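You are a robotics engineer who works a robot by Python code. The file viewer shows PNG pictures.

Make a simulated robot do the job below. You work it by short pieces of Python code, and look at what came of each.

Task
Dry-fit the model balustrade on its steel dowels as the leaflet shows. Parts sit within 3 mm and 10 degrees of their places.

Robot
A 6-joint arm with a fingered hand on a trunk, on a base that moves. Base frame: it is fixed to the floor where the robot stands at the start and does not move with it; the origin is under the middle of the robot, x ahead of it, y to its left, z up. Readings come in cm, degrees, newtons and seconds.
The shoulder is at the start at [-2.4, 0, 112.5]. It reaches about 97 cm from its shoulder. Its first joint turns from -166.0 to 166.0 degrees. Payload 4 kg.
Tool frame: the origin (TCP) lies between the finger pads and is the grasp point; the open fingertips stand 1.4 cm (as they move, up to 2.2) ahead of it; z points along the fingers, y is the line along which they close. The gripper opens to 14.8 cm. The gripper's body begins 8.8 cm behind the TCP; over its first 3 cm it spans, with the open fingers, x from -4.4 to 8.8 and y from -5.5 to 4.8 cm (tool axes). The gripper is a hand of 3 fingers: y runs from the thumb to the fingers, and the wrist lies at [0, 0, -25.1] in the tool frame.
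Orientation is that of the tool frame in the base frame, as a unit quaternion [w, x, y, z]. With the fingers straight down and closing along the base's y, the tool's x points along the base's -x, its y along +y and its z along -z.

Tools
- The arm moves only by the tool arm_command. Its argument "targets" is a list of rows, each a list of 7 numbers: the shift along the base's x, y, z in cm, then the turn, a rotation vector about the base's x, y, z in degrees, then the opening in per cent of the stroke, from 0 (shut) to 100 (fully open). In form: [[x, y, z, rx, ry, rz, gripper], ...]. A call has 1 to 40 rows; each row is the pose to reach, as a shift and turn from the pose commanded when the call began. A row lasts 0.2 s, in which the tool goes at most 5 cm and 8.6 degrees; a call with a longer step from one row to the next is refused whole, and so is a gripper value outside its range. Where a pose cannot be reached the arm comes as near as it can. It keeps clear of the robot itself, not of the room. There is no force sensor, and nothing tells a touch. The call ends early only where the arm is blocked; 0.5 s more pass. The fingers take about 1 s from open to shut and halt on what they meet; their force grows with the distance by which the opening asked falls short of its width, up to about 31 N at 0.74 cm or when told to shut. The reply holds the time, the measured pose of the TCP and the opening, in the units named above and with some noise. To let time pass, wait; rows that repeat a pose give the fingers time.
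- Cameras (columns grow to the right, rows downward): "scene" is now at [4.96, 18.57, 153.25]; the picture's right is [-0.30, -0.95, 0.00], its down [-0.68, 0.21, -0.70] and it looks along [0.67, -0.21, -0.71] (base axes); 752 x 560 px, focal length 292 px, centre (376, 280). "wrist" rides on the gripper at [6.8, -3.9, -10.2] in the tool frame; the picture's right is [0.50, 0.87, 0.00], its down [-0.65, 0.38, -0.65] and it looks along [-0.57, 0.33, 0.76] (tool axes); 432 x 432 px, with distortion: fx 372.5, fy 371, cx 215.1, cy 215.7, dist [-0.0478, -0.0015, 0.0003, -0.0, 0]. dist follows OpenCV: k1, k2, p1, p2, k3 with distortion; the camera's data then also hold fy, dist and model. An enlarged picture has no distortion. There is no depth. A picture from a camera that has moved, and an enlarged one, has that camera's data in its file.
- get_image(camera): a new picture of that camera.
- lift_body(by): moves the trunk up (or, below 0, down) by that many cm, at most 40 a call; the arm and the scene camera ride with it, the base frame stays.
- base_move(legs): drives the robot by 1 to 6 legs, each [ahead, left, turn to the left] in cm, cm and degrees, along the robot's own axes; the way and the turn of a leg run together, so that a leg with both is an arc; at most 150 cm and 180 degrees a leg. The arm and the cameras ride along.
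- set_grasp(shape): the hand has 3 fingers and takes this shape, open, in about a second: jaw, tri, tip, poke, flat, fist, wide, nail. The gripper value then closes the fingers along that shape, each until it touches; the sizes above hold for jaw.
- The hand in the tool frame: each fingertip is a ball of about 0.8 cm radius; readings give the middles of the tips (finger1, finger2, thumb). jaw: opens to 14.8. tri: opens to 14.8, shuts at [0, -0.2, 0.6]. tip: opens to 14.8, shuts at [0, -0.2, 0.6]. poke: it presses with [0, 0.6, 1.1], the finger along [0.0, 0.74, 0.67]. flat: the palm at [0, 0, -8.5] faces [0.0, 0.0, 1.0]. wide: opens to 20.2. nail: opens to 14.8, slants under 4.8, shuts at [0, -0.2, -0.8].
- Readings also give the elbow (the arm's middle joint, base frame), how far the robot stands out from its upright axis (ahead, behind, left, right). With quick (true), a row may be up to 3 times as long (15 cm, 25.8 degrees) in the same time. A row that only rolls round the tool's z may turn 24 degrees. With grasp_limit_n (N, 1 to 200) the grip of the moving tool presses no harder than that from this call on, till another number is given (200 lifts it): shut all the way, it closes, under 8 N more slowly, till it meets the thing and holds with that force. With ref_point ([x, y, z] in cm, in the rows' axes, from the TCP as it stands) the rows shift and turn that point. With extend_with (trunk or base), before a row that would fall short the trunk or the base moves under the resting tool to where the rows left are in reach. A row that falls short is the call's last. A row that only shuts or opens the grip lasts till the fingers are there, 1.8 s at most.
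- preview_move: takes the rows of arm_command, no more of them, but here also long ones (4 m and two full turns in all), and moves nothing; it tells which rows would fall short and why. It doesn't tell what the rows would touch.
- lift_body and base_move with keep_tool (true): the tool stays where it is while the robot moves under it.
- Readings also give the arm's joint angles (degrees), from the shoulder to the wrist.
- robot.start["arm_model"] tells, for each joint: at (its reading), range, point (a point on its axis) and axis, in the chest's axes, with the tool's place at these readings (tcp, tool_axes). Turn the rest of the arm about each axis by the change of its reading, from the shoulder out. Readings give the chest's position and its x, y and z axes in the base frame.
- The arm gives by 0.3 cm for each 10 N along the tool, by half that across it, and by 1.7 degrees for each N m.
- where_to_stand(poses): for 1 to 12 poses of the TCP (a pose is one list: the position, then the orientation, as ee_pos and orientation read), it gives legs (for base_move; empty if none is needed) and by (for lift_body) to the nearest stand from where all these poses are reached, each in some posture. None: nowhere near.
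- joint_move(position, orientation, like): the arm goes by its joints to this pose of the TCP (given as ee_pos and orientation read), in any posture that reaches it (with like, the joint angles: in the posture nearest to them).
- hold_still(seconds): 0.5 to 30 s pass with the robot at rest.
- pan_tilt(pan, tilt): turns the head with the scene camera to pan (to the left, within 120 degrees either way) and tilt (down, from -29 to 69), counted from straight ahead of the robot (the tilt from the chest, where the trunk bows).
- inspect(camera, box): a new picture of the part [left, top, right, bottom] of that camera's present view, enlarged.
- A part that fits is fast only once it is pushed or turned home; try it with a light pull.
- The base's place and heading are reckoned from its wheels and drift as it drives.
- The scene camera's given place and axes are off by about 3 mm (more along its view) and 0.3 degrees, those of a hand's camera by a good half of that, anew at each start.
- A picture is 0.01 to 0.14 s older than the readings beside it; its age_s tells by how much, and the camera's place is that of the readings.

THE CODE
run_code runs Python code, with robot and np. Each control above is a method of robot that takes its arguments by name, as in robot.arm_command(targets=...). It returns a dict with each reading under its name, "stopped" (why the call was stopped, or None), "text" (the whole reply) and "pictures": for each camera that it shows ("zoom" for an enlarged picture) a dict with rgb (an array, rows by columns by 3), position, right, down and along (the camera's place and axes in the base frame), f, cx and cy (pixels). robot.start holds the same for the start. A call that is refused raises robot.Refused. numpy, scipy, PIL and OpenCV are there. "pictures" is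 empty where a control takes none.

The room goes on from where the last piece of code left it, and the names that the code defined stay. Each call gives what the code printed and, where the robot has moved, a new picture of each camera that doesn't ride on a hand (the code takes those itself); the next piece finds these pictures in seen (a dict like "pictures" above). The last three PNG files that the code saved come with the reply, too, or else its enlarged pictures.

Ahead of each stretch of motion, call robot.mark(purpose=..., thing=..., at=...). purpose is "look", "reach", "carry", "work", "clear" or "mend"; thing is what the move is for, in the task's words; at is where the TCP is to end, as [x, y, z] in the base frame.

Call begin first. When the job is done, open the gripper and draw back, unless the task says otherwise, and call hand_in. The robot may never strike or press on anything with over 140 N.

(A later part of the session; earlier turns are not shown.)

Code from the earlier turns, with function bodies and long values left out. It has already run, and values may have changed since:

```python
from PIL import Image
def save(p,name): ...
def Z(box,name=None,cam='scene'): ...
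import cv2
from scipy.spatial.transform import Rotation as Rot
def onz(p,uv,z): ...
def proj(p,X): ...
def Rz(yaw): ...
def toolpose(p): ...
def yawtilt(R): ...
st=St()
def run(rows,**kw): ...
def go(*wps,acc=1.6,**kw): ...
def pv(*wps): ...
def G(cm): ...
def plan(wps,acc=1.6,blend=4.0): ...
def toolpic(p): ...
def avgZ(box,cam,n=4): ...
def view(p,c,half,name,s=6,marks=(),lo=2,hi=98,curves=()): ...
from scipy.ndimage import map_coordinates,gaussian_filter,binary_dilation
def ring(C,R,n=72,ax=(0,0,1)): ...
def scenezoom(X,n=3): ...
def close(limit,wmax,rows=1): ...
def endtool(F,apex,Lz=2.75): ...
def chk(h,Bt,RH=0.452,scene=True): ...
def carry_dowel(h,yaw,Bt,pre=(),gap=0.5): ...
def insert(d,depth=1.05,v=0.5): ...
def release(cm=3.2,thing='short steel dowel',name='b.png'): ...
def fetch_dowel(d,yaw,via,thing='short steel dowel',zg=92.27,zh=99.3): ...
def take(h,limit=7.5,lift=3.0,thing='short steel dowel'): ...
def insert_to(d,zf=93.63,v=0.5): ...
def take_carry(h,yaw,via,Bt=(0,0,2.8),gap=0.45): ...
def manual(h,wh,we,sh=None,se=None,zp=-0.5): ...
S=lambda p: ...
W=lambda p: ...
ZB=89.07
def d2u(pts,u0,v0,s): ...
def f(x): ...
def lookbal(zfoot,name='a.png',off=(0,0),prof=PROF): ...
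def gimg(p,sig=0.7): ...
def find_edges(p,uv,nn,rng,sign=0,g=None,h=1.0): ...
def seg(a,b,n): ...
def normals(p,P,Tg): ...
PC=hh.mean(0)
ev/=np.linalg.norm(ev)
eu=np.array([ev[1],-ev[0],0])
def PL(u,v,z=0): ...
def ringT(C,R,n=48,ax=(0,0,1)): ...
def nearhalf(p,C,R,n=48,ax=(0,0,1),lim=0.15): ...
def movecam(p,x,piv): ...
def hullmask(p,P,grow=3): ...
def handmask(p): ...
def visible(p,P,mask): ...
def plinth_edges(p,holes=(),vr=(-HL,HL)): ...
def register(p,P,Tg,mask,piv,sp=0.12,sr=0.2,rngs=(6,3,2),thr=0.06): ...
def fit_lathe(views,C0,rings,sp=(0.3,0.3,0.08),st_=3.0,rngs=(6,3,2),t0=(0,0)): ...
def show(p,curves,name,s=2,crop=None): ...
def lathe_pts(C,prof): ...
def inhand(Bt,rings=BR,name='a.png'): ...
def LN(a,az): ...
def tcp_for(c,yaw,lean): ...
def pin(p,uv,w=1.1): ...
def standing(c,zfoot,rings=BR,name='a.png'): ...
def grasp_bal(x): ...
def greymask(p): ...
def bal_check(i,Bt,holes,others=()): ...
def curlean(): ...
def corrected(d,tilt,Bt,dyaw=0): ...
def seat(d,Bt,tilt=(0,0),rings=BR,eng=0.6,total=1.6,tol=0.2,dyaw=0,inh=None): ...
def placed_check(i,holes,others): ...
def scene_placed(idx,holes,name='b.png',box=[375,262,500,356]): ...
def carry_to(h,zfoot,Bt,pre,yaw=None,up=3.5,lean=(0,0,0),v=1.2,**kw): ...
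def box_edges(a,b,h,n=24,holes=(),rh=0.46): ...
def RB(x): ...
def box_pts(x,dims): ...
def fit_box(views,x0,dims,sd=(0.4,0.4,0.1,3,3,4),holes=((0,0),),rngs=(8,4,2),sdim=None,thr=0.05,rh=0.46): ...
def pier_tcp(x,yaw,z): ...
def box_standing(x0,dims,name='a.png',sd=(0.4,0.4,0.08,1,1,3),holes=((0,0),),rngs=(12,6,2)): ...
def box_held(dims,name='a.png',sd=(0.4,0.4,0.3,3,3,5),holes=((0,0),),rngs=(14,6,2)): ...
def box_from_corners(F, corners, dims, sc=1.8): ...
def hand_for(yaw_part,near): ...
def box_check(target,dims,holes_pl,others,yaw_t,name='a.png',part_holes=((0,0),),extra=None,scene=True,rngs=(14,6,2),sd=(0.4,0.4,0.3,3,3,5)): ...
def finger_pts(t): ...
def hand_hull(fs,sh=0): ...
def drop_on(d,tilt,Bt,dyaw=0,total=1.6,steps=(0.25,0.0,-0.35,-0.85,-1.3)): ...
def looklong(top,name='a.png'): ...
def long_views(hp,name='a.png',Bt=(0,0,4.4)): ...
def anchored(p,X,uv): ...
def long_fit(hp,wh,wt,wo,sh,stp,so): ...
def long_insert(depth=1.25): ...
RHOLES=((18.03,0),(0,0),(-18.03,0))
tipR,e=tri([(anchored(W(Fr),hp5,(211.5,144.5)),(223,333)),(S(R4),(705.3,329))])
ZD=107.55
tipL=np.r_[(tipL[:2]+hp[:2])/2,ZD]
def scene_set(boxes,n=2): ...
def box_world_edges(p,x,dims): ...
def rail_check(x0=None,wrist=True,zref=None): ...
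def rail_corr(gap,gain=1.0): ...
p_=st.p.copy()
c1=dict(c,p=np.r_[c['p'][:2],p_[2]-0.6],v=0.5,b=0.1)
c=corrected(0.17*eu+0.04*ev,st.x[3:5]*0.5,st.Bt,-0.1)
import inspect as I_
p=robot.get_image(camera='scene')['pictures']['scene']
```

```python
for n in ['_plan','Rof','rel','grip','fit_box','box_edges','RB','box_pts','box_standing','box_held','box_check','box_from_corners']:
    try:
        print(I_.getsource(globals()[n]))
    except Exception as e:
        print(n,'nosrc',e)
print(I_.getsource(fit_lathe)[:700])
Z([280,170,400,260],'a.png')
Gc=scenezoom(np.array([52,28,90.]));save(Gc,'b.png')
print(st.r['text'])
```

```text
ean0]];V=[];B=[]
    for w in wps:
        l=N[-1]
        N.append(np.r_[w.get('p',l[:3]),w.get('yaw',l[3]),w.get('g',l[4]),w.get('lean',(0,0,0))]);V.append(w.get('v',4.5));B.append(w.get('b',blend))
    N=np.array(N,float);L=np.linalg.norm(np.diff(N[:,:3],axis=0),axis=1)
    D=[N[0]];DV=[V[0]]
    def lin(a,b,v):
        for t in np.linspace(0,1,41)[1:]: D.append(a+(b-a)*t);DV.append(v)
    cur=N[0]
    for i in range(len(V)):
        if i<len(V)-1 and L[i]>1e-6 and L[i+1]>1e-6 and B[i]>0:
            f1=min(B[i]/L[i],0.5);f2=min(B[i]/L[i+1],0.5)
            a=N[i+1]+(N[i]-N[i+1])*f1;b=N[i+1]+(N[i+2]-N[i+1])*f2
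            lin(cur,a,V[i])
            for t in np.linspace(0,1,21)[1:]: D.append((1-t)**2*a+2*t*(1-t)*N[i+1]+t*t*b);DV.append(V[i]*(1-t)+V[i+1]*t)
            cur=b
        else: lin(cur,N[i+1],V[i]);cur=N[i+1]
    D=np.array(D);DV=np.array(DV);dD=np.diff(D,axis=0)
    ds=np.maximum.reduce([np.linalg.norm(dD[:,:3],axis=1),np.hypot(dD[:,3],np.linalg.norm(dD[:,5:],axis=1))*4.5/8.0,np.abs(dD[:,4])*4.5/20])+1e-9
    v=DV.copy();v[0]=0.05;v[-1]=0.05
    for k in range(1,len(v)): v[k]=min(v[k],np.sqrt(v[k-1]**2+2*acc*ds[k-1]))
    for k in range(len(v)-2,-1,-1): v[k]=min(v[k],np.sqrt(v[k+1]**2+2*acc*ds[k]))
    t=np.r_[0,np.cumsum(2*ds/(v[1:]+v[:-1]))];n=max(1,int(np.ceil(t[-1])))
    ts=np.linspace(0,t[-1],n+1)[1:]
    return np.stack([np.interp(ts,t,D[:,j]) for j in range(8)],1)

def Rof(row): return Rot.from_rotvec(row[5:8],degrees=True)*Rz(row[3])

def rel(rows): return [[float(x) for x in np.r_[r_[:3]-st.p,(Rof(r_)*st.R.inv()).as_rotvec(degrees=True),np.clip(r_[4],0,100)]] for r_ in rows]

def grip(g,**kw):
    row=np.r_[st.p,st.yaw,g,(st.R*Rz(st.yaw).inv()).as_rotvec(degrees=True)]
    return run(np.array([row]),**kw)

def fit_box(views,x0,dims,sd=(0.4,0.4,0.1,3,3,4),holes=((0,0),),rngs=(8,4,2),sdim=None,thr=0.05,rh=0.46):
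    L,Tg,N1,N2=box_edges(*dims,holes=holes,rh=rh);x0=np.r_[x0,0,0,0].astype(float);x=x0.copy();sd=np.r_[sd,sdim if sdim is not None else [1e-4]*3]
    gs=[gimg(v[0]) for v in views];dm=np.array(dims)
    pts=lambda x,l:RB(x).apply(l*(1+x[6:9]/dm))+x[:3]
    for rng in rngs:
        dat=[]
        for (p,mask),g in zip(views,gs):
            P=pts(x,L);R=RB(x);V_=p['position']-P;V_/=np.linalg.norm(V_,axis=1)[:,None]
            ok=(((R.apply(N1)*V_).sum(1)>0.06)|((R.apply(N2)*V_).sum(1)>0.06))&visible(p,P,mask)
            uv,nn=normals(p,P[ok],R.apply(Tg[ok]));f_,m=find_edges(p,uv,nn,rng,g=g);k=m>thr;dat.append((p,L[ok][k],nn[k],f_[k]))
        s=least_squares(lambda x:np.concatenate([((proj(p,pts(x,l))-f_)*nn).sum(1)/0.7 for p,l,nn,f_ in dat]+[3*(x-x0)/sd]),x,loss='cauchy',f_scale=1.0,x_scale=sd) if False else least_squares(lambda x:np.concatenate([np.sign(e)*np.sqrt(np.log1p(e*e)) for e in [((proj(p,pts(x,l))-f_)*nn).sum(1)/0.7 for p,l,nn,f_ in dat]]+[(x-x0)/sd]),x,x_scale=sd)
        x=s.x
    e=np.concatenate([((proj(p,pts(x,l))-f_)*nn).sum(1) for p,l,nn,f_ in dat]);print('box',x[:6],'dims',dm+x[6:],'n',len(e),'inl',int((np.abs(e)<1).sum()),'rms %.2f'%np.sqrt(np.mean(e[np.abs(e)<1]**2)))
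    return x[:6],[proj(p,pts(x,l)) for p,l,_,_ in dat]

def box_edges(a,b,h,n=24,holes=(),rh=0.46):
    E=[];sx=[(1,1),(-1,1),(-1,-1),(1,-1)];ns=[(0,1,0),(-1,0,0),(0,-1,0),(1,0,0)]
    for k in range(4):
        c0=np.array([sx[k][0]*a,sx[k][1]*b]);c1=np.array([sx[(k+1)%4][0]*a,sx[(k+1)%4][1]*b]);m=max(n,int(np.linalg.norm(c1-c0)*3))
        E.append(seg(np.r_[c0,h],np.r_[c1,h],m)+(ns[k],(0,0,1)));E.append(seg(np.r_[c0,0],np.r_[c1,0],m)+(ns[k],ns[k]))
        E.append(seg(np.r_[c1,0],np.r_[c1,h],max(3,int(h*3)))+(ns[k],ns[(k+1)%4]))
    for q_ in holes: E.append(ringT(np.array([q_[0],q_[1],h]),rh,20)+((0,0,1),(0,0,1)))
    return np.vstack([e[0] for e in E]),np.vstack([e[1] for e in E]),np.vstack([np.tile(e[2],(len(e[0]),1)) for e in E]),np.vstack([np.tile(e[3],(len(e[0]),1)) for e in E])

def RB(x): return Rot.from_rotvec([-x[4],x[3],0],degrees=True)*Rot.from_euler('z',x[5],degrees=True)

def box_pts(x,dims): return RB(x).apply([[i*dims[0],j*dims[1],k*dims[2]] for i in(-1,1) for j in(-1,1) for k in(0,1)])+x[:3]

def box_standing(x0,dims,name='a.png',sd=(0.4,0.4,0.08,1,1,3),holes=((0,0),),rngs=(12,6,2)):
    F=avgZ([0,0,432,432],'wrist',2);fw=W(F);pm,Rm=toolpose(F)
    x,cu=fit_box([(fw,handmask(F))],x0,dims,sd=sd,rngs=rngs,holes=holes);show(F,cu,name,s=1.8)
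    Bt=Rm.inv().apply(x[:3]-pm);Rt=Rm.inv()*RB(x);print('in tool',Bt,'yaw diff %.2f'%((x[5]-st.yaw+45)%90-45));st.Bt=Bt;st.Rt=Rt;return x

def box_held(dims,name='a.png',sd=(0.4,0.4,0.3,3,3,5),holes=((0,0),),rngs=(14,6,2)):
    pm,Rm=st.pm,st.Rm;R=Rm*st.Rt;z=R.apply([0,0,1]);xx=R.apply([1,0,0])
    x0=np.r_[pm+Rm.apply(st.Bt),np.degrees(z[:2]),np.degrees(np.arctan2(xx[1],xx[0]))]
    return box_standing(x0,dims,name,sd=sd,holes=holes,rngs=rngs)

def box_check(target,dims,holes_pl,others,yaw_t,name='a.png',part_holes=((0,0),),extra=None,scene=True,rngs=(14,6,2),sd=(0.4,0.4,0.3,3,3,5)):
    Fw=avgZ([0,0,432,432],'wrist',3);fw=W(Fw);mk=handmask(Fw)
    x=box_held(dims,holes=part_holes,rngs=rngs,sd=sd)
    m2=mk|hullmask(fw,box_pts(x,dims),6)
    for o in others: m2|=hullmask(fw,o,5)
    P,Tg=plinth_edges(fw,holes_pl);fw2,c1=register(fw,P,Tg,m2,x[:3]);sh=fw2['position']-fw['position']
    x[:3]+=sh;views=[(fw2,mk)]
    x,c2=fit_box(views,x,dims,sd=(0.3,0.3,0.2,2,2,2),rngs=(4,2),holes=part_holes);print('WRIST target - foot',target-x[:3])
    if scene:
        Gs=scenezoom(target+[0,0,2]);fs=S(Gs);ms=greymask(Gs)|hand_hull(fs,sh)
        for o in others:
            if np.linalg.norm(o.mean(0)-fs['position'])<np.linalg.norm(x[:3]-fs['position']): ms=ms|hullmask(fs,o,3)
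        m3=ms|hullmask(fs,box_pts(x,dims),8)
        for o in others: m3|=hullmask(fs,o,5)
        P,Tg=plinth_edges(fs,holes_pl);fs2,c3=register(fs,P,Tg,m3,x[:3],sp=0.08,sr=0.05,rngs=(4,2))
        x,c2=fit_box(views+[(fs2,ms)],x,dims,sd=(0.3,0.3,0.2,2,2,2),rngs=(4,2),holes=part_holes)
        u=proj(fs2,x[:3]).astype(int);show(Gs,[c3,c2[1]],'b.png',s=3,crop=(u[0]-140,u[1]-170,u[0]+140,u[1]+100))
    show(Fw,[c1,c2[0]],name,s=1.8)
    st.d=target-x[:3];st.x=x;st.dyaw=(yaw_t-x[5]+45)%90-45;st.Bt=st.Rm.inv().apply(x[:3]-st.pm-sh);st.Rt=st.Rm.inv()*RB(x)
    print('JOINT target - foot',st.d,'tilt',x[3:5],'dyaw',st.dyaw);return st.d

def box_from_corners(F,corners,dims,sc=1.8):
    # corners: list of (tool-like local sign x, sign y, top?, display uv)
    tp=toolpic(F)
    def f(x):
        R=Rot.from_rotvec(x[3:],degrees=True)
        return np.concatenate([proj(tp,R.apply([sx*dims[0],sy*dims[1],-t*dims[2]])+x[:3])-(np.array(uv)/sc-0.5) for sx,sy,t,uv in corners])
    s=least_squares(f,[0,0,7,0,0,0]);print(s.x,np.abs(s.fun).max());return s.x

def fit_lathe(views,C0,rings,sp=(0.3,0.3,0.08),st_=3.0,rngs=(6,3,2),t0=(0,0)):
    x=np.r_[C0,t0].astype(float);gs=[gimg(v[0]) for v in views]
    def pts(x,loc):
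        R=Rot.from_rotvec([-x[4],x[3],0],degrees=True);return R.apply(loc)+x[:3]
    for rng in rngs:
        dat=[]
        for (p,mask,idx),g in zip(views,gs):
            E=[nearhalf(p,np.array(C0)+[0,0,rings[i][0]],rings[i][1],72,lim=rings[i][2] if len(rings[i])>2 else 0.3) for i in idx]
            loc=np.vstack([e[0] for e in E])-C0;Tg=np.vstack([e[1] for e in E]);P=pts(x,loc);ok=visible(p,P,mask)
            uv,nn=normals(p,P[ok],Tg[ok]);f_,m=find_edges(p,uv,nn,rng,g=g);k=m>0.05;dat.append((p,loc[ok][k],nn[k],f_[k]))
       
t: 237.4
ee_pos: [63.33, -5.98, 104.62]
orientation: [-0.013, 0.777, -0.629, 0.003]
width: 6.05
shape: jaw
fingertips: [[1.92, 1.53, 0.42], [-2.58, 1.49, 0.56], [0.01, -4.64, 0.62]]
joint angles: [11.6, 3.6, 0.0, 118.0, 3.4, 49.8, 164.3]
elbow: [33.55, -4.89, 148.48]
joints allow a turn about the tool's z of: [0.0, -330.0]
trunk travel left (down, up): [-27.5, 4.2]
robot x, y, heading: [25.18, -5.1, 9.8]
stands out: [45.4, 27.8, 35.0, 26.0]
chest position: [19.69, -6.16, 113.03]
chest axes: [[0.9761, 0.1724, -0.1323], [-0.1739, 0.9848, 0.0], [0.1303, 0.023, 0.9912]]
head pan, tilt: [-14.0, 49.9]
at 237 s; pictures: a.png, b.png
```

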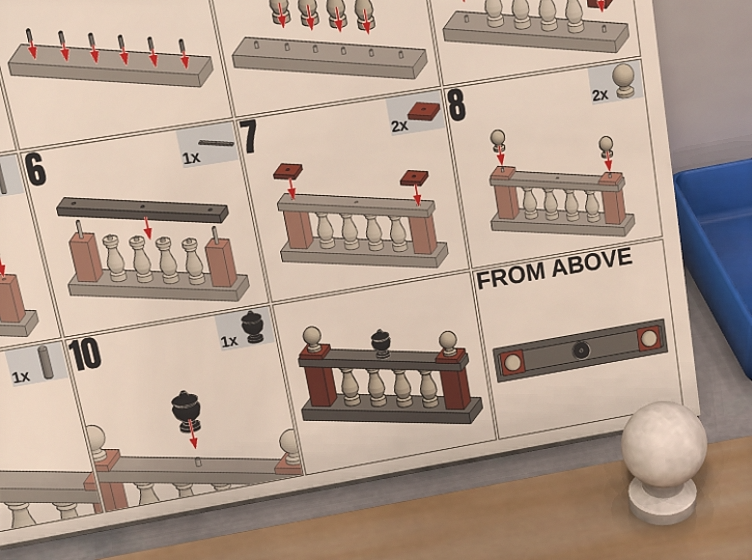

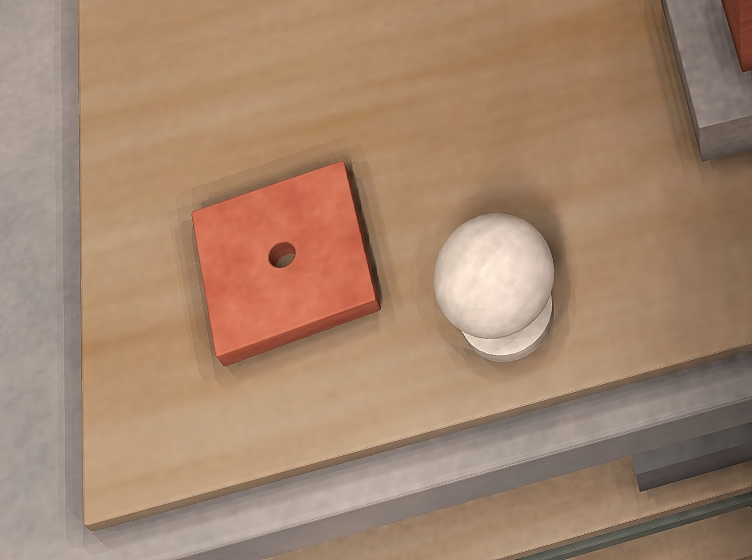

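```python
fs=S(Gc)
cs=[(192,213),(344,161),(376,297),(219,355)]
for z in (90.0,90.1):
    Pp=np.array([onz(fs,c,z) for c in cs]);print(z,Pp,np.linalg.norm(Pp-np.roll(Pp,1,0),axis=1),Pp.mean(0),onz(fs,(282,255),z))
xc,cu=fit_box([(fs,np.zeros(Gc['rgb'].shape[:2],bool))],np.r_[Pp.mean(0)[:2],ZB,0,0,17],(2.9,2.9,1.0),sd=(0.4,0.4,0.01,.1,.1,4),sdim=[0.2,0.2,0.2],rngs=(10,5,2))
show(Gc,cu,'c.png',s=3,crop=(170,140,400,380))
release(8.5,'rail')
x12=rail_check(st.x)
```

```text
90.0 [[55.085 35.139 90.   ]
 [56.786 29.62  90.   ]
 [51.375 27.954 90.   ]
 [49.658 33.378 90.   ]] [5.705 5.775 5.662 5.689] [53.226 31.523 90.   ] [53.205 31.563 90.   ]
90.1 [[55.039 35.106 90.1  ]
 [56.737 29.596 90.1  ]
 [51.335 27.932 90.1  ]
 [49.621 33.347 90.1  ]] [5.696 5.766 5.653 5.68 ] [53.183 31.496 90.1  ] [53.162 31.535 90.1  ]
box [53.174 31.564 89.07   0.003 -0.024 17.115] dims [2.895 2.885 1.057] n 173 inl 162 rms 0.28
t 238.7 cmd [ 63.261  -5.733 104.581] cam-cmd [ 0.02  -0.064 -0.208] ee-cmd [ 0.079 -0.047 -0.051] yaw 102.13 tilt [-1.194 -0.971] w 8.59 tips [[4.49, 2.63, 0.54], [-4.4, 2.5, 0.71], [-0.04, -5.13, 0.59]]
reg [-0.059 -0.005  0.132  0.005  0.001  0.049] n 173 inl 168 rms 0.28
reg [-0.03  -0.     0.041  0.15  -0.004 -0.005] n 144 inl 144 rms 0.19
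box [ 64.944  -5.328 102.981  -0.202  -0.07  101.298] dims [21.53  2.6   2.2 ] n 389 inl 382 rms 0.23
tip - hole (u,v,z): left [-0.067 -0.028  4.56 ] right [-0.009  0.025  4.578] roll -0.21 pitch -0.03
at 239 s; pictures: scene, c.png, a.png, b.png
```

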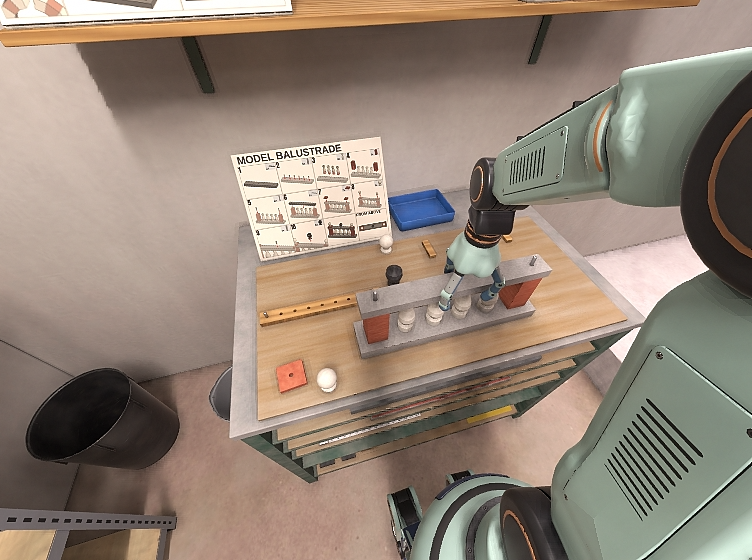

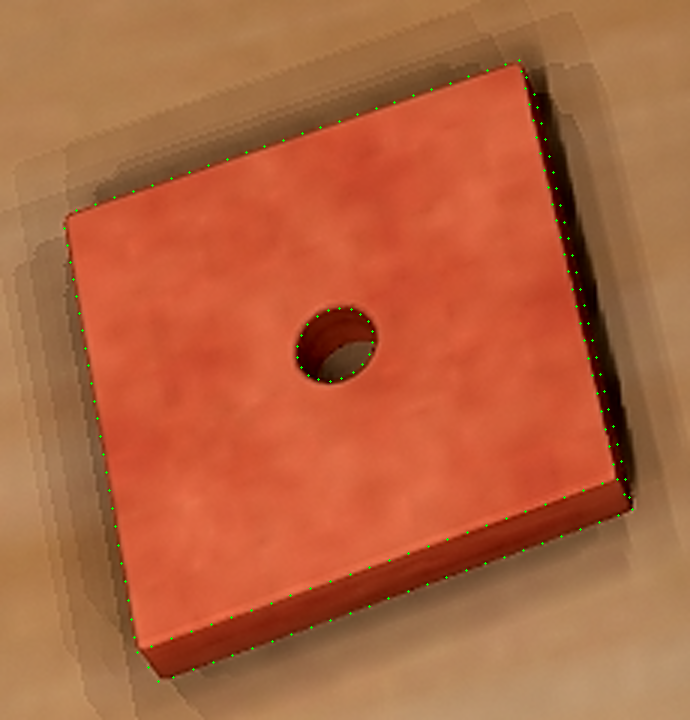

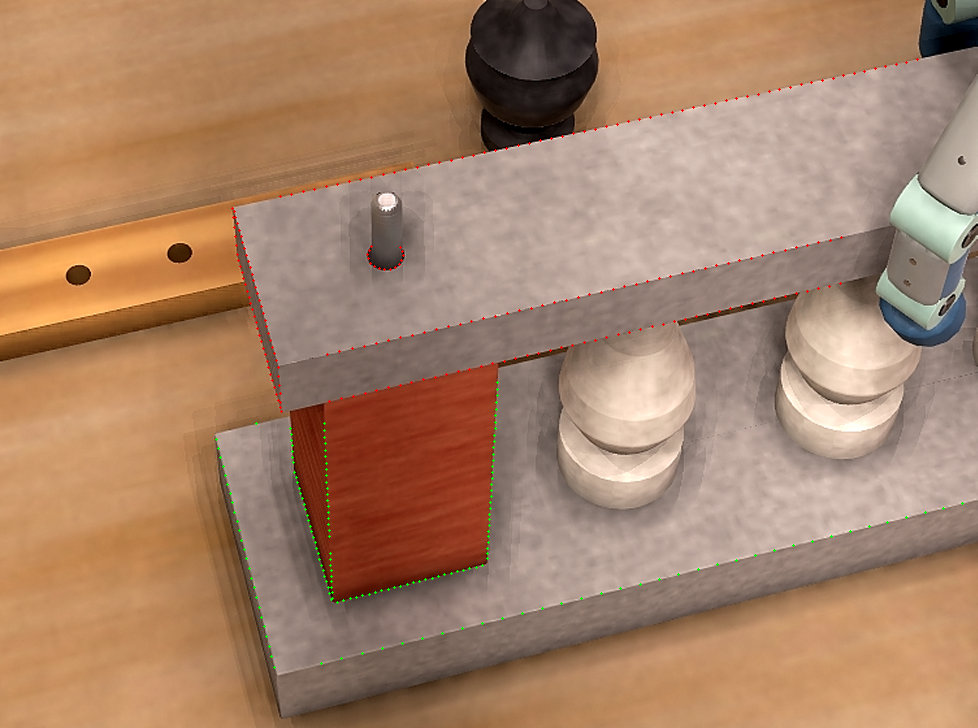

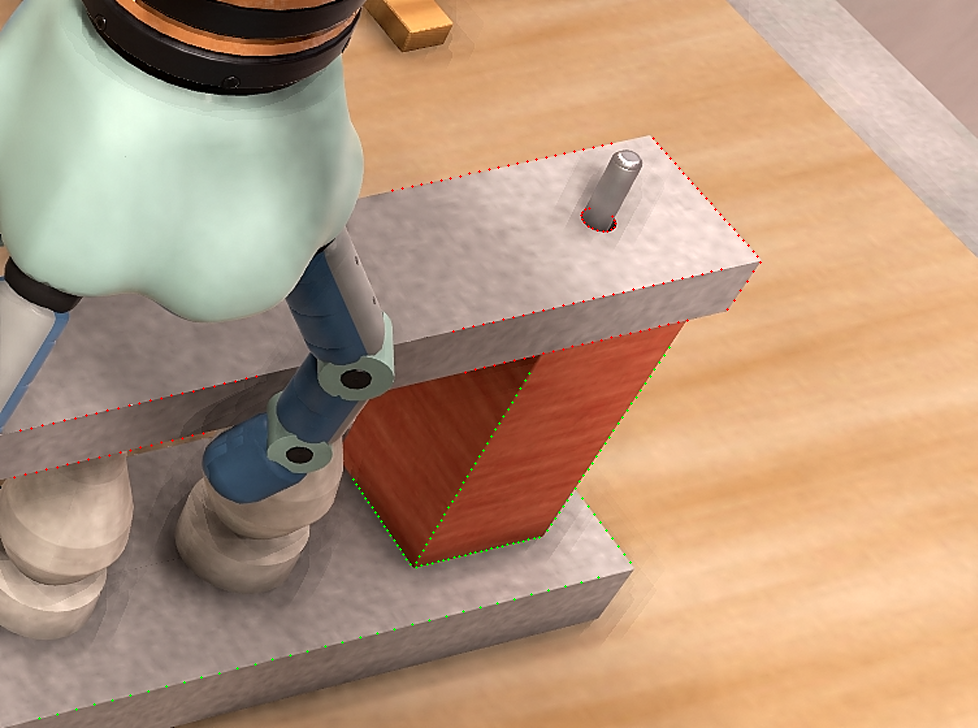

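```python
F=avgZ([0,0,432,432],'wrist',2);tp=toolpic(F)
cur=[]
for t in st.r['fingertips']:
    t=np.array(t);d=t-tp['position'];cur.append(proj(tp,ring(t,0.8,40,ax=d)))
show(F,cur,'a.png',s=2)
fs0=S(seen['scene'])
for nm_,i in (('b.png',0),('c.png',1)):
    X=st.pm+st.Rm.apply(st.r['fingertips'][i]);Gs=scenezoom(X);fs=S(Gs);u=proj(fs,X).astype(int)
    show(Gs,[proj(fs,ring(X,0.8,40,ax=X-fs['position']))],nm_,s=4,crop=(u[0]-90,u[1]-110,u[0]+90,u[1]+70))
```

```text
at 239 s; pictures: a.png, b.png, c.png
```

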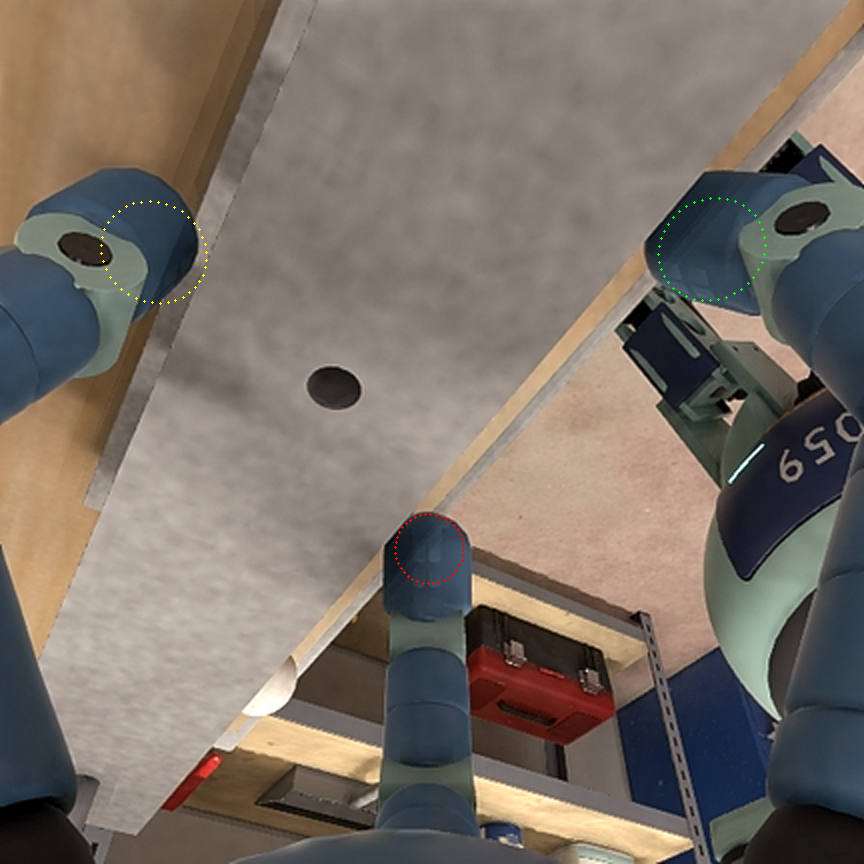

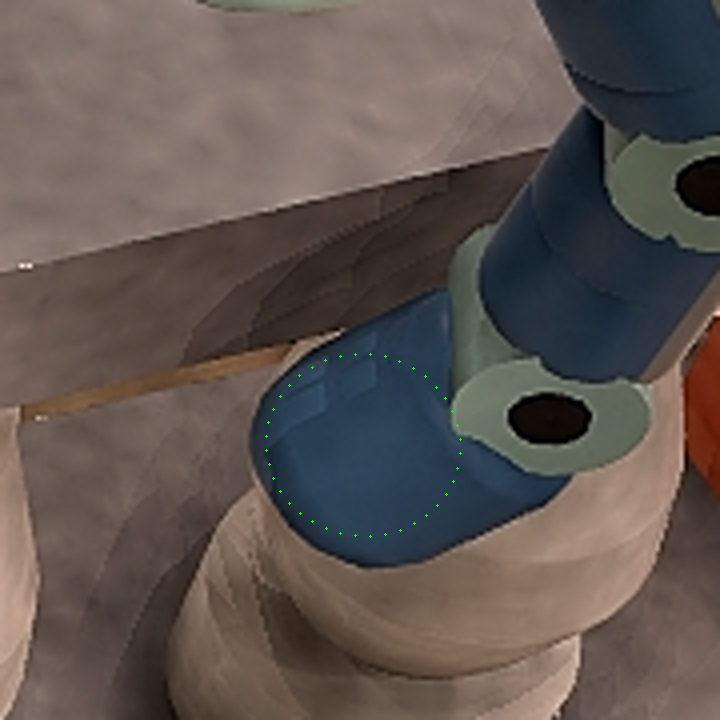

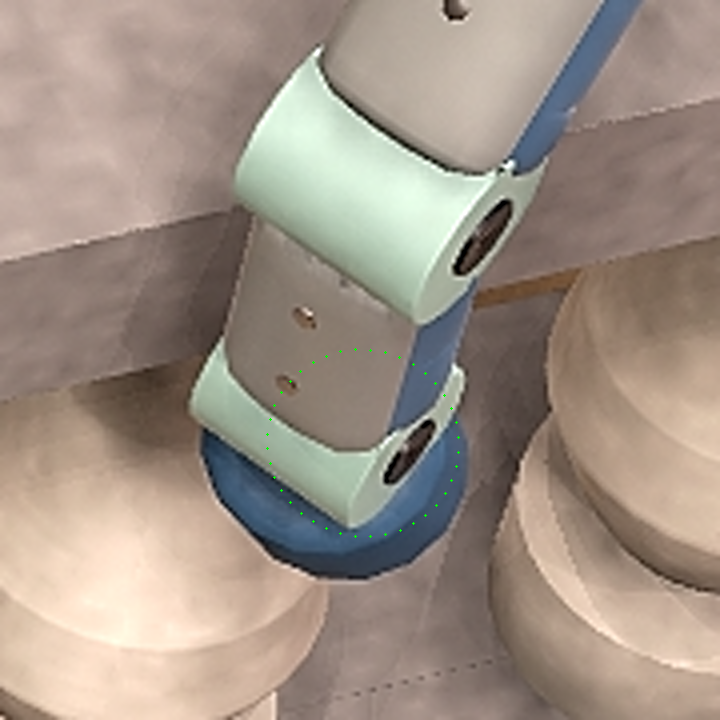

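```python
xRail=x12.copy();xRail[3:5]=0;xRail[2]=102.93
CD=(2.89,2.89,1.05)
def cap_tcp(c,yaw,z,s=-0.3):
    p=np.r_[c[:2],0]-Rz(yaw).apply([0,s,0]);p[2]=z;return p
cR=np.array([82.7,-21.6]);YC=-252.9
p_=st.p.copy();tg=cap_tcp(cR,YC,93.0)
wps=[dict(p=p_+[0,0,4.3],v=2.5,b=1.5,lean=(0,0,0)),dict(p=np.r_[p_[:2]+(tg[:2]-p_[:2])*0.85,108.6],yaw=YC,g=G(9.0),b=5),dict(p=tg+[0,0,5],b=3),dict(p=tg,v=2.5)]
pv(*wps)
rows=plan(wps);print(np.c_[rows[:,:3],(rows[:,:3]-np.r_[PC[:2],0])@eu,(rows[:,:3]-np.r_[PC[:2],0])@ev].round(1))
```

```text
12 every row is in reach
[[ 63.3  -5.7 105.4  -1.6  -0.1]
 [ 63.3  -5.7 107.7  -1.6  -0.1]
 [ 65.5  -7.6 108.8   0.2  -2.3]
 [ 68.9 -10.4 108.8   3.   -5.8]
 [ 72.4 -13.3 108.7   5.8  -9.3]
 [ 75.8 -16.2 108.7   8.6 -12.8]
 [ 79.  -18.9 107.3  11.3 -16. ]
 [ 80.9 -20.4 103.6  12.8 -17.9]
 [ 82.  -21.3  99.4  13.7 -19. ]
 [ 82.4 -21.7  96.1  14.  -19.4]
 [ 82.4 -21.7  93.8  14.1 -19.5]
 [ 82.4 -21.7  93.   14.1 -19.5]]
at 239 s; pictures: scene
```

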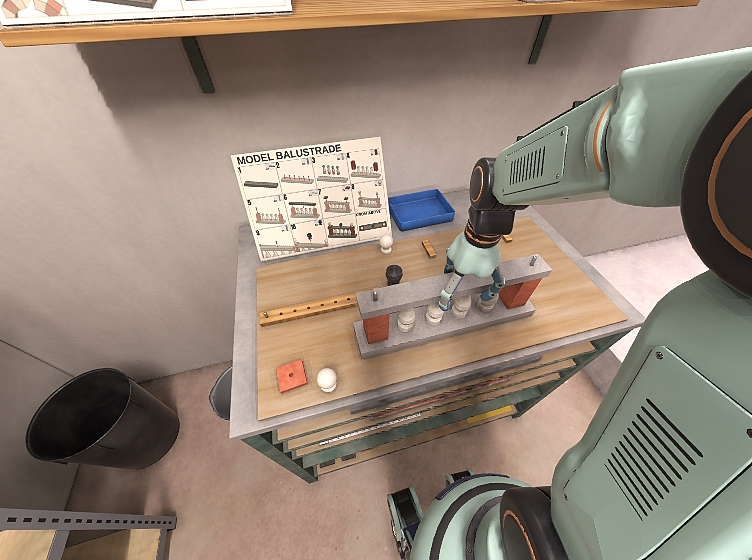

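```python
robot.mark(purpose='reach',thing='right cap',at=[float(tg[0]),float(tg[1]),90.55])
go(*wps)
xcR=box_standing(np.r_[cR,ZB,0,0,17],CD,sd=(0.6,0.6,0.1,0.5,0.5,5),rngs=(20,10,4,2))
```

```text
t 241.5 cmd [ 82.413 -21.688  93.   ] cam-cmd [ 0.266 -0.079  0.038] ee-cmd [ 0.147 -0.082  0.07 ] yaw 107.01 tilt [-0.016 -0.104] w 8.85 tips [[4.51, 2.55, 0.52], [-4.53, 2.61, 0.52], [-0.02, -5.2, 0.64]]
box [ 82.749 -21.489  89.079  -0.035  -0.118  17.073] dims [2.89 2.89 1.05] n 160 inl 154 rms 0.24
in tool [-0.24  -0.145  3.96 ] yaw diff -0.03
at 242 s; pictures: scene, a.png
```

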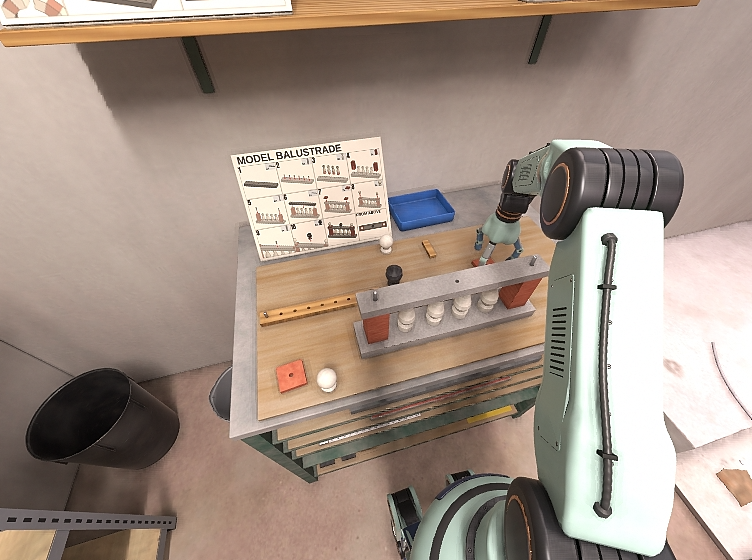

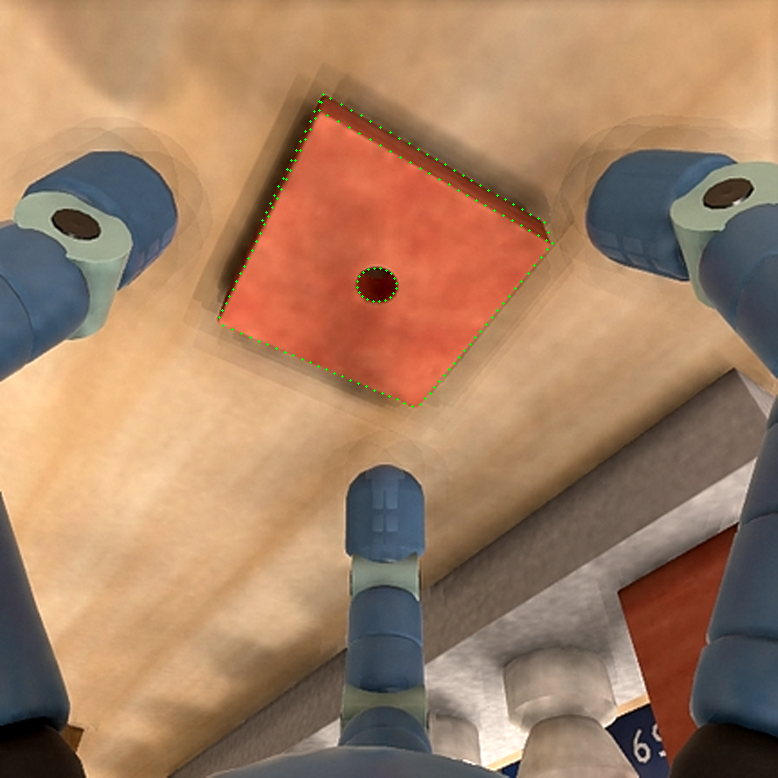

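```python
GtL=scenezoom(tipL,4);GtR=scenezoom(tipR+[-1,3,0],4)
ims=[]
for G_,t in ((GtL,tipL),(GtR,tipR)):
    fs=S(G_);u=proj(fs,t-[0,0,1.2])
    ims.append(view(G_,u,60,None,s=7,lo=0.3,hi=99.7))
Image.fromarray(ims[0]).save('a.png');Image.fromarray(ims[1]).save('b.png')
for G_,t in ((GtL,tipL),(GtR,tipR)): print(proj(S(G_),t),proj(S(G_),np.r_[t[:2],105.13]))
hL=xRail[:3]+RB(xRail).apply([18.03,0,2.2]);hR=xRail[:3]+RB(xRail).apply([-18.03,0,2.2]);hM=xRail[:3]+[0,0,2.2];print(hL,hR,hM,RHOLES,tipL,tipR)
```

```text
[376.129 279.742] [376.501 323.445]
[446.08 255.98] [419.193 301.583]
[ 61.412  12.353 105.13 ] [ 68.477 -23.008 105.13 ] [ 64.944  -5.328 105.13 ] ((18.03, 0), (0, 0), (-18.03, 0)) [ 61.352  12.312 107.55 ] [ 68.463 -22.986 107.55 ]
at 242 s; pictures: a.png, b.png
```

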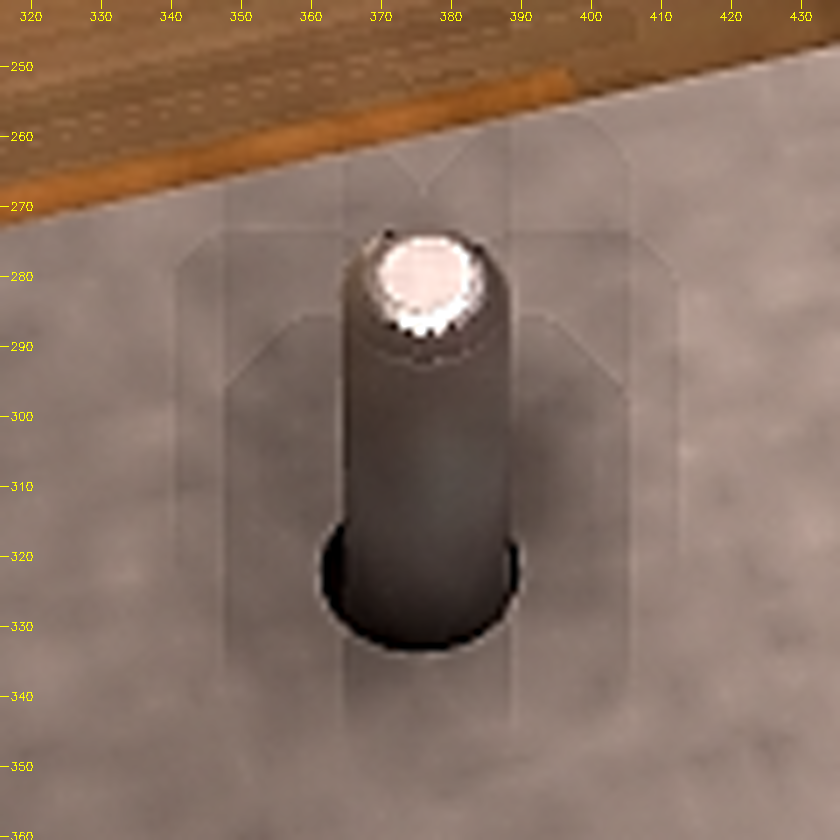

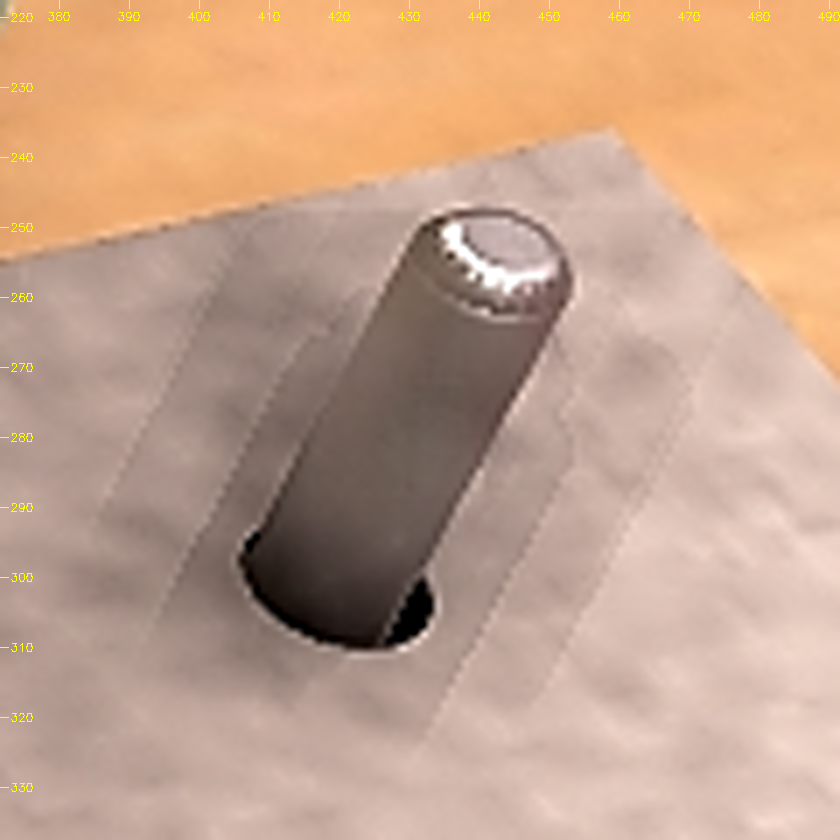

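```python
fsR=anchored(S(GtR),hR,(419.6,301.3));fsL=anchored(S(GtL),hL,(375.5,322.3))
tR_=onz(fsR,(443.4,252.6),107.55);tL_=onz(fsL,(376.3,279.4),107.55)
f_=lambda d:np.array([d@eu,d@ev,d[2]])
print(tR_,tL_,f_(tR_-hR),f_(tL_-hL), fsR['position']-S(GtR)['position'],fsL['position']-S(GtL)['position'])
d=st.Rm.apply(st.Bt-np.array([0,-0.3,1.5]));print(d)
go(dict(p=st.p+d,v=1.0,g=G(8.0)))
xcR=box_standing(xcR,CD,sd=(0.3,0.3,0.1,0.5,0.5,3),rngs=(8,4,2))
```

```text
[ 68.638 -22.963 107.55 ] [ 61.376  12.316 107.55 ] [0.167 0.014 2.42 ] [-0.043 -0.029  2.42 ] [ 0.005 -0.     0.004] [0.011 0.012 0.007]
[-0.218  0.188 -2.459]
t 242.8 cmd [ 82.196 -21.5    90.541] cam-cmd [0.061 0.037 0.163] ee-cmd [0.154 0.05  0.119] yaw 107.10 tilt [-0.221  0.044] w 7.86 tips [[4.06, 2.26, 0.62], [-3.95, 2.29, 0.62], [0.01, -4.82, 0.51]]
box [ 82.691 -21.401  89.09   -0.127   0.057  17.087] dims [2.89 2.89 1.05] n 143 inl 137 rms 0.24
in tool [ 0.066 -0.428  1.615] yaw diff -0.01
at 243 s; pictures: scene, a.png
```

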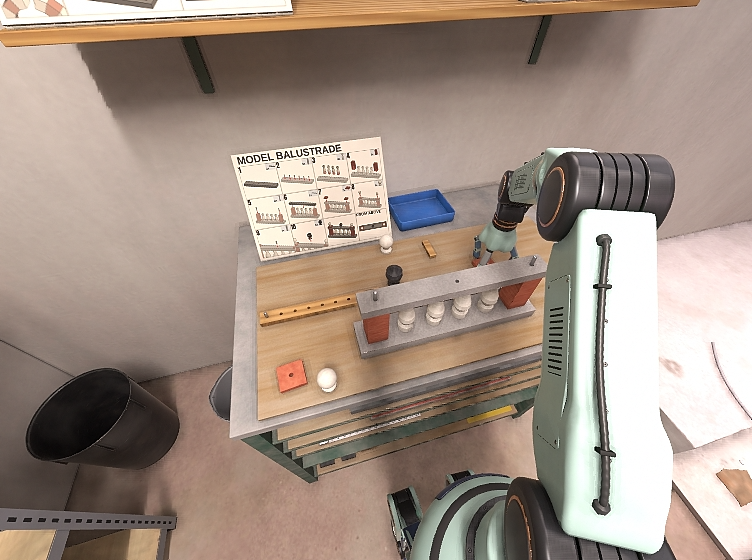

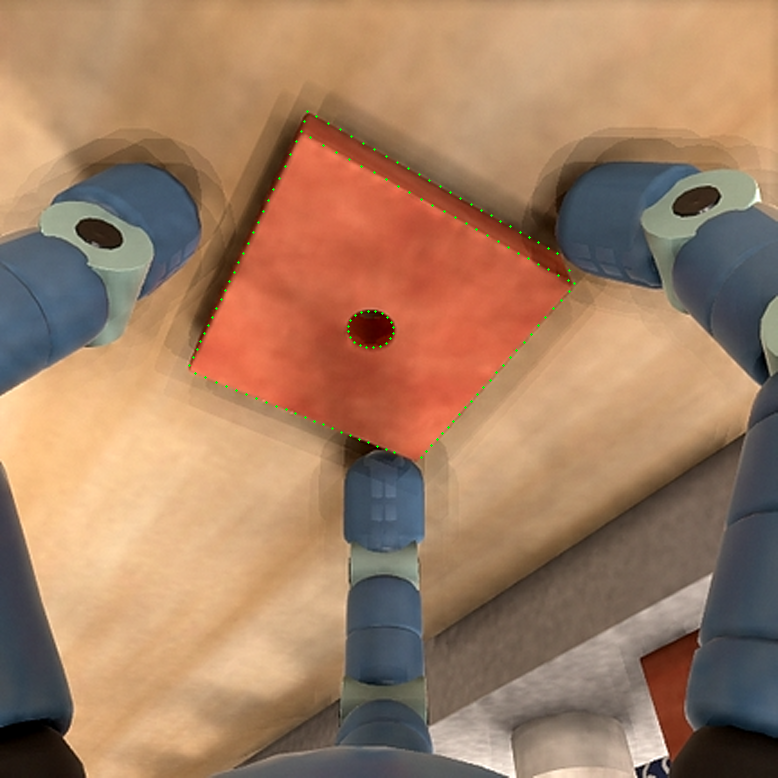

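```python
d=st.Rm.apply([0.05,-0.15,0.1])
row=np.r_[st.p+d,st.yaw,0,0,0,0]
r=run(np.array([row]*6),grasp_limit_n=7.5)
xcR=box_standing(xcR,CD,sd=(0.3,0.3,0.1,2,2,3),rngs=(10,4,2))
```

```text
t 244.5 cmd [ 82.354 -21.504  90.441] cam-cmd [ 0.126 -0.093  0.133] ee-cmd [-0.064 -0.166  0.209] yaw 106.99 tilt [0.157 0.125] w 5.78 tips [[3.57, 2.01, 0.52], [-3.48, 1.97, 0.44], [-0.04, -3.07, 0.5]]
box [ 82.757 -21.492  89.018   0.156   0.243  16.85 ] dims [2.89 2.89 1.05] n 83 inl 69 rms 0.33
in tool [-0.021 -0.301  1.555] yaw diff -0.25
at 244 s; pictures: scene, a.png
```

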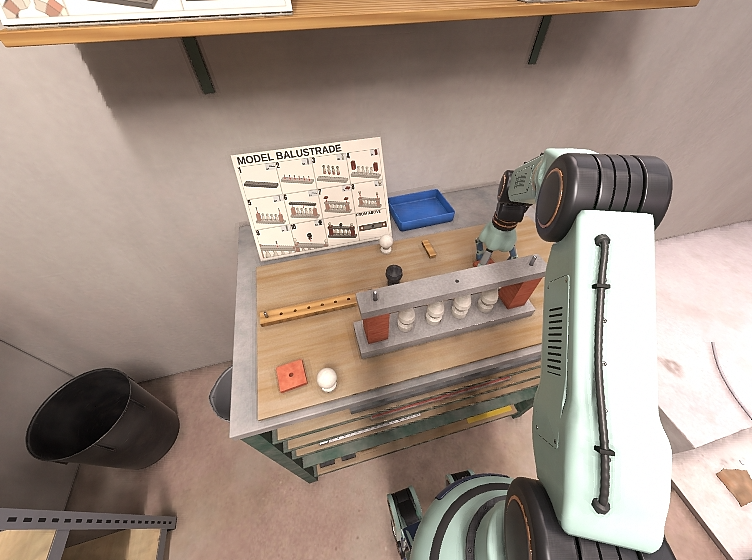

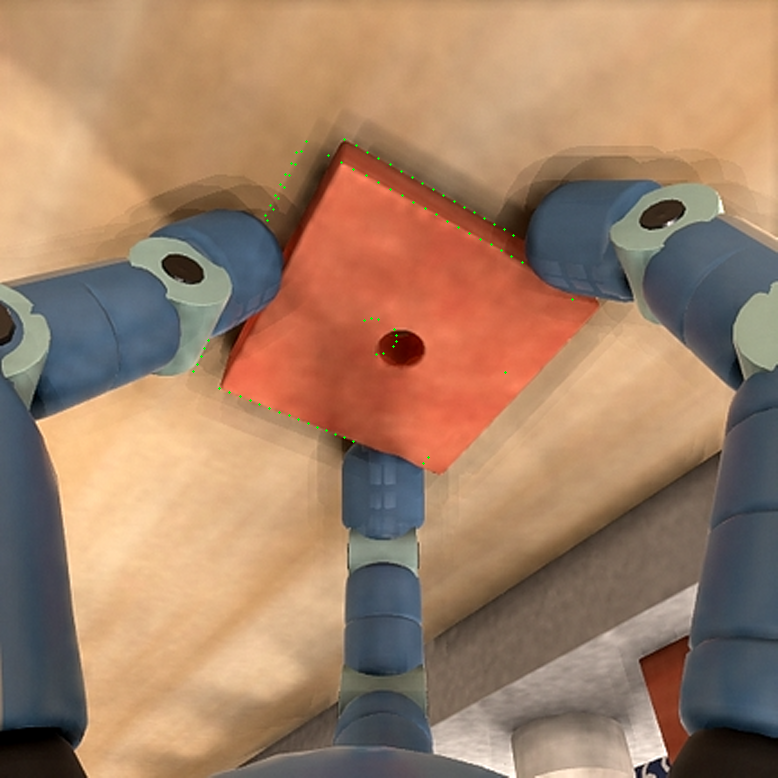

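```python
def redmask(F):
    a=F['rgb'].astype(float);return (a[...,0]>1.55*a[...,1])&(a[...,0]>1.7*a[...,2])
def hmask(p):
    a=p['rgb'].astype(float);m=(a[...,2]>a[...,0]*1.05)|(a[...,1]>a[...,0]*1.04)
    m=cv2.morphologyEx(m.astype('uint8'),cv2.MORPH_OPEN,np.ones((3,3)));m=cv2.morphologyEx(m,cv2.MORPH_CLOSE,np.ones((7,7)))
    return binary_dilation(m>0,iterations=3)
def cap_held(Bt=None,name='a.png',rngs=(14,6,3,2),F=None,sd=(0.4,0.4,0.3,3,3,4)):
    F=F or avgZ([0,0,432,432],'wrist',3);fw=W(F);pm,Rm=toolpose(F)
    Bt=st.Bt if Bt is None else Bt
    R=Rm*st.Rt;z=R.apply([0,0,1]);xx=R.apply([1,0,0]);x0=np.r_[pm+Rm.apply(Bt),np.degrees(z[:2]),np.degrees(np.arctan2(xx[1],xx[0]))]
    x,cu=fit_box([(fw,hmask(F))],x0,CD,sd=sd,rngs=rngs,rh=0.47)
    if name: show(F,cu,name,s=1.8)
    st.Bt=Rm.inv().apply(x[:3]-pm);st.Rt=Rm.inv()*RB(x);st.Fw=F;st.pF=pm;st.RF=Rm
    print('in tool',st.Bt,'yaw diff %.2f'%((x[5]-yawtilt(Rm)[0]+45)%90-45));return x
xcR=cap_held(np.array([0,0.45,1.55]))
```

```text
box [ 82.158 -21.67   89.005  -0.426  -0.085  16.845] dims [2.89 2.89 1.05] n 135 inl 129 rms 0.27
in tool [-0.026  0.325  1.57 ] yaw diff -0.14
at 244 s; pictures: a.png
```

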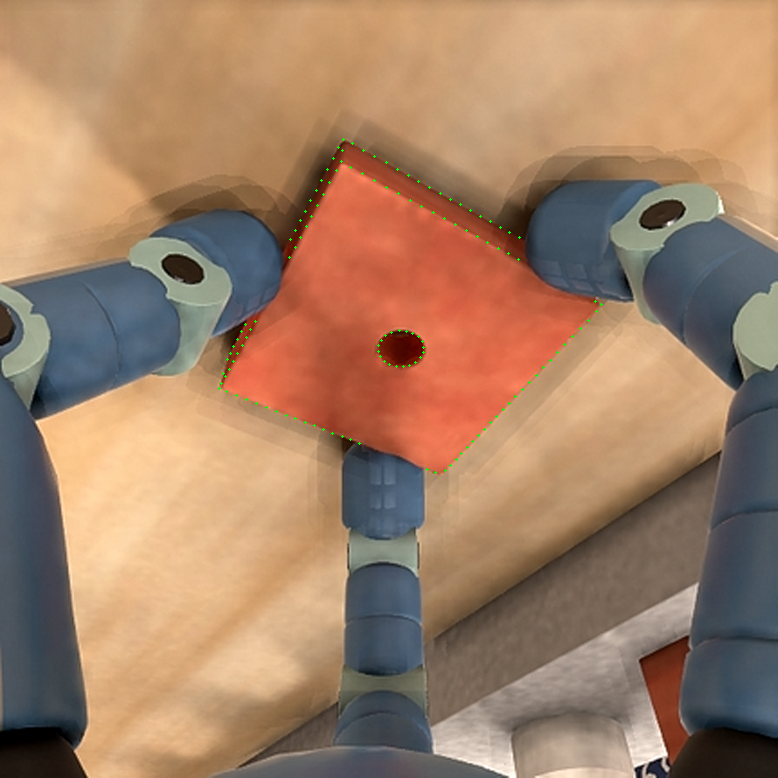

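```python
RYAW=xRail[5]-90
yh,ln=hand_for(xcR[5]+((RYAW-xcR[5]+45)%90-45),st.yaw);print(yh,ln)
ln=np.zeros(3)
Rf=Rot.from_rotvec(ln,degrees=True)*Rz(yh)
tg=np.r_[tR_[:2],108.0]-Rf.apply(st.Bt);p_=st.p.copy()
wps=[dict(p=p_+[0,0,2.5],v=1.5,b=1),dict(p=(78.3,-21.9,111.0),yaw=yh,b=5,v=4),dict(p=tg+[0,0,1.4],b=1.2,v=3.5),dict(p=tg,v=1.0)]
pv(*wps);rows=plan(wps,acc=1.3);print(np.c_[rows[:,:3],(rows[:,:3]-np.r_[PC[:2],0])@eu,(rows[:,:3]-np.r_[PC[:2],0])@ev].round(1))
fs0=S(seen['scene']);print([onz(fs0,u,139.6).round(1) for u in ((300,31),(500,17),(690,5))])
robot.mark(purpose='carry',thing='right cap',at=[float(tg[0]),float(tg[1]),106.8])
go(*wps,acc=1.3)
xc=cap_held()
```

```text
-258.5581674081414 [-0.153  0.601 -0.   ]
11 every row is in reach
[[ 82.4 -21.5  91.1  14.  -19.3]
 [ 82.3 -21.5  92.5  14.  -19.3]
 [ 81.9 -21.5  94.8  13.6 -19.2]
 [ 81.2 -21.6  98.1  12.9 -19.2]
 [ 80.4 -21.7 101.8  12.  -19.1]
 [ 79.6 -21.8 105.4  11.2 -19. ]
 [ 78.3 -21.9 108.8  10.  -18.9]
 [ 75.5 -22.2 110.7   7.2 -18.6]
 [ 72.3 -22.6 111.    4.  -18.3]
 [ 69.8 -22.8 111.    1.5 -18.1]
 [ 69.  -22.9 110.2   0.6 -18.1]
 [ 69.  -22.9 109.6   0.6 -18.1]]
[array([107.1,  25. , 139.6]), array([118.8, -22.1, 139.6]), array([131.6, -80.9, 139.6])]
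t 247.4 cmd [ 68.961 -22.923 109.57 ] cam-cmd [ 0.11  -0.059 -0.166] ee-cmd [-0.011  0.003 -0.11 ] yaw 101.70 tilt [0.064 0.119] w 5.7 tips [[3.45, 2.01, 0.58], [-3.51, 1.96, 0.6], [-0.04, -3.07, 0.5]]
box [ 68.729 -23.013 107.765  -0.573  -0.006  11.838] dims [2.89 2.89 1.05] n 123 inl 116 rms 0.21
in tool [-0.043  0.339  1.639] yaw diff 0.14
at 247 s; pictures: scene, a.png
```

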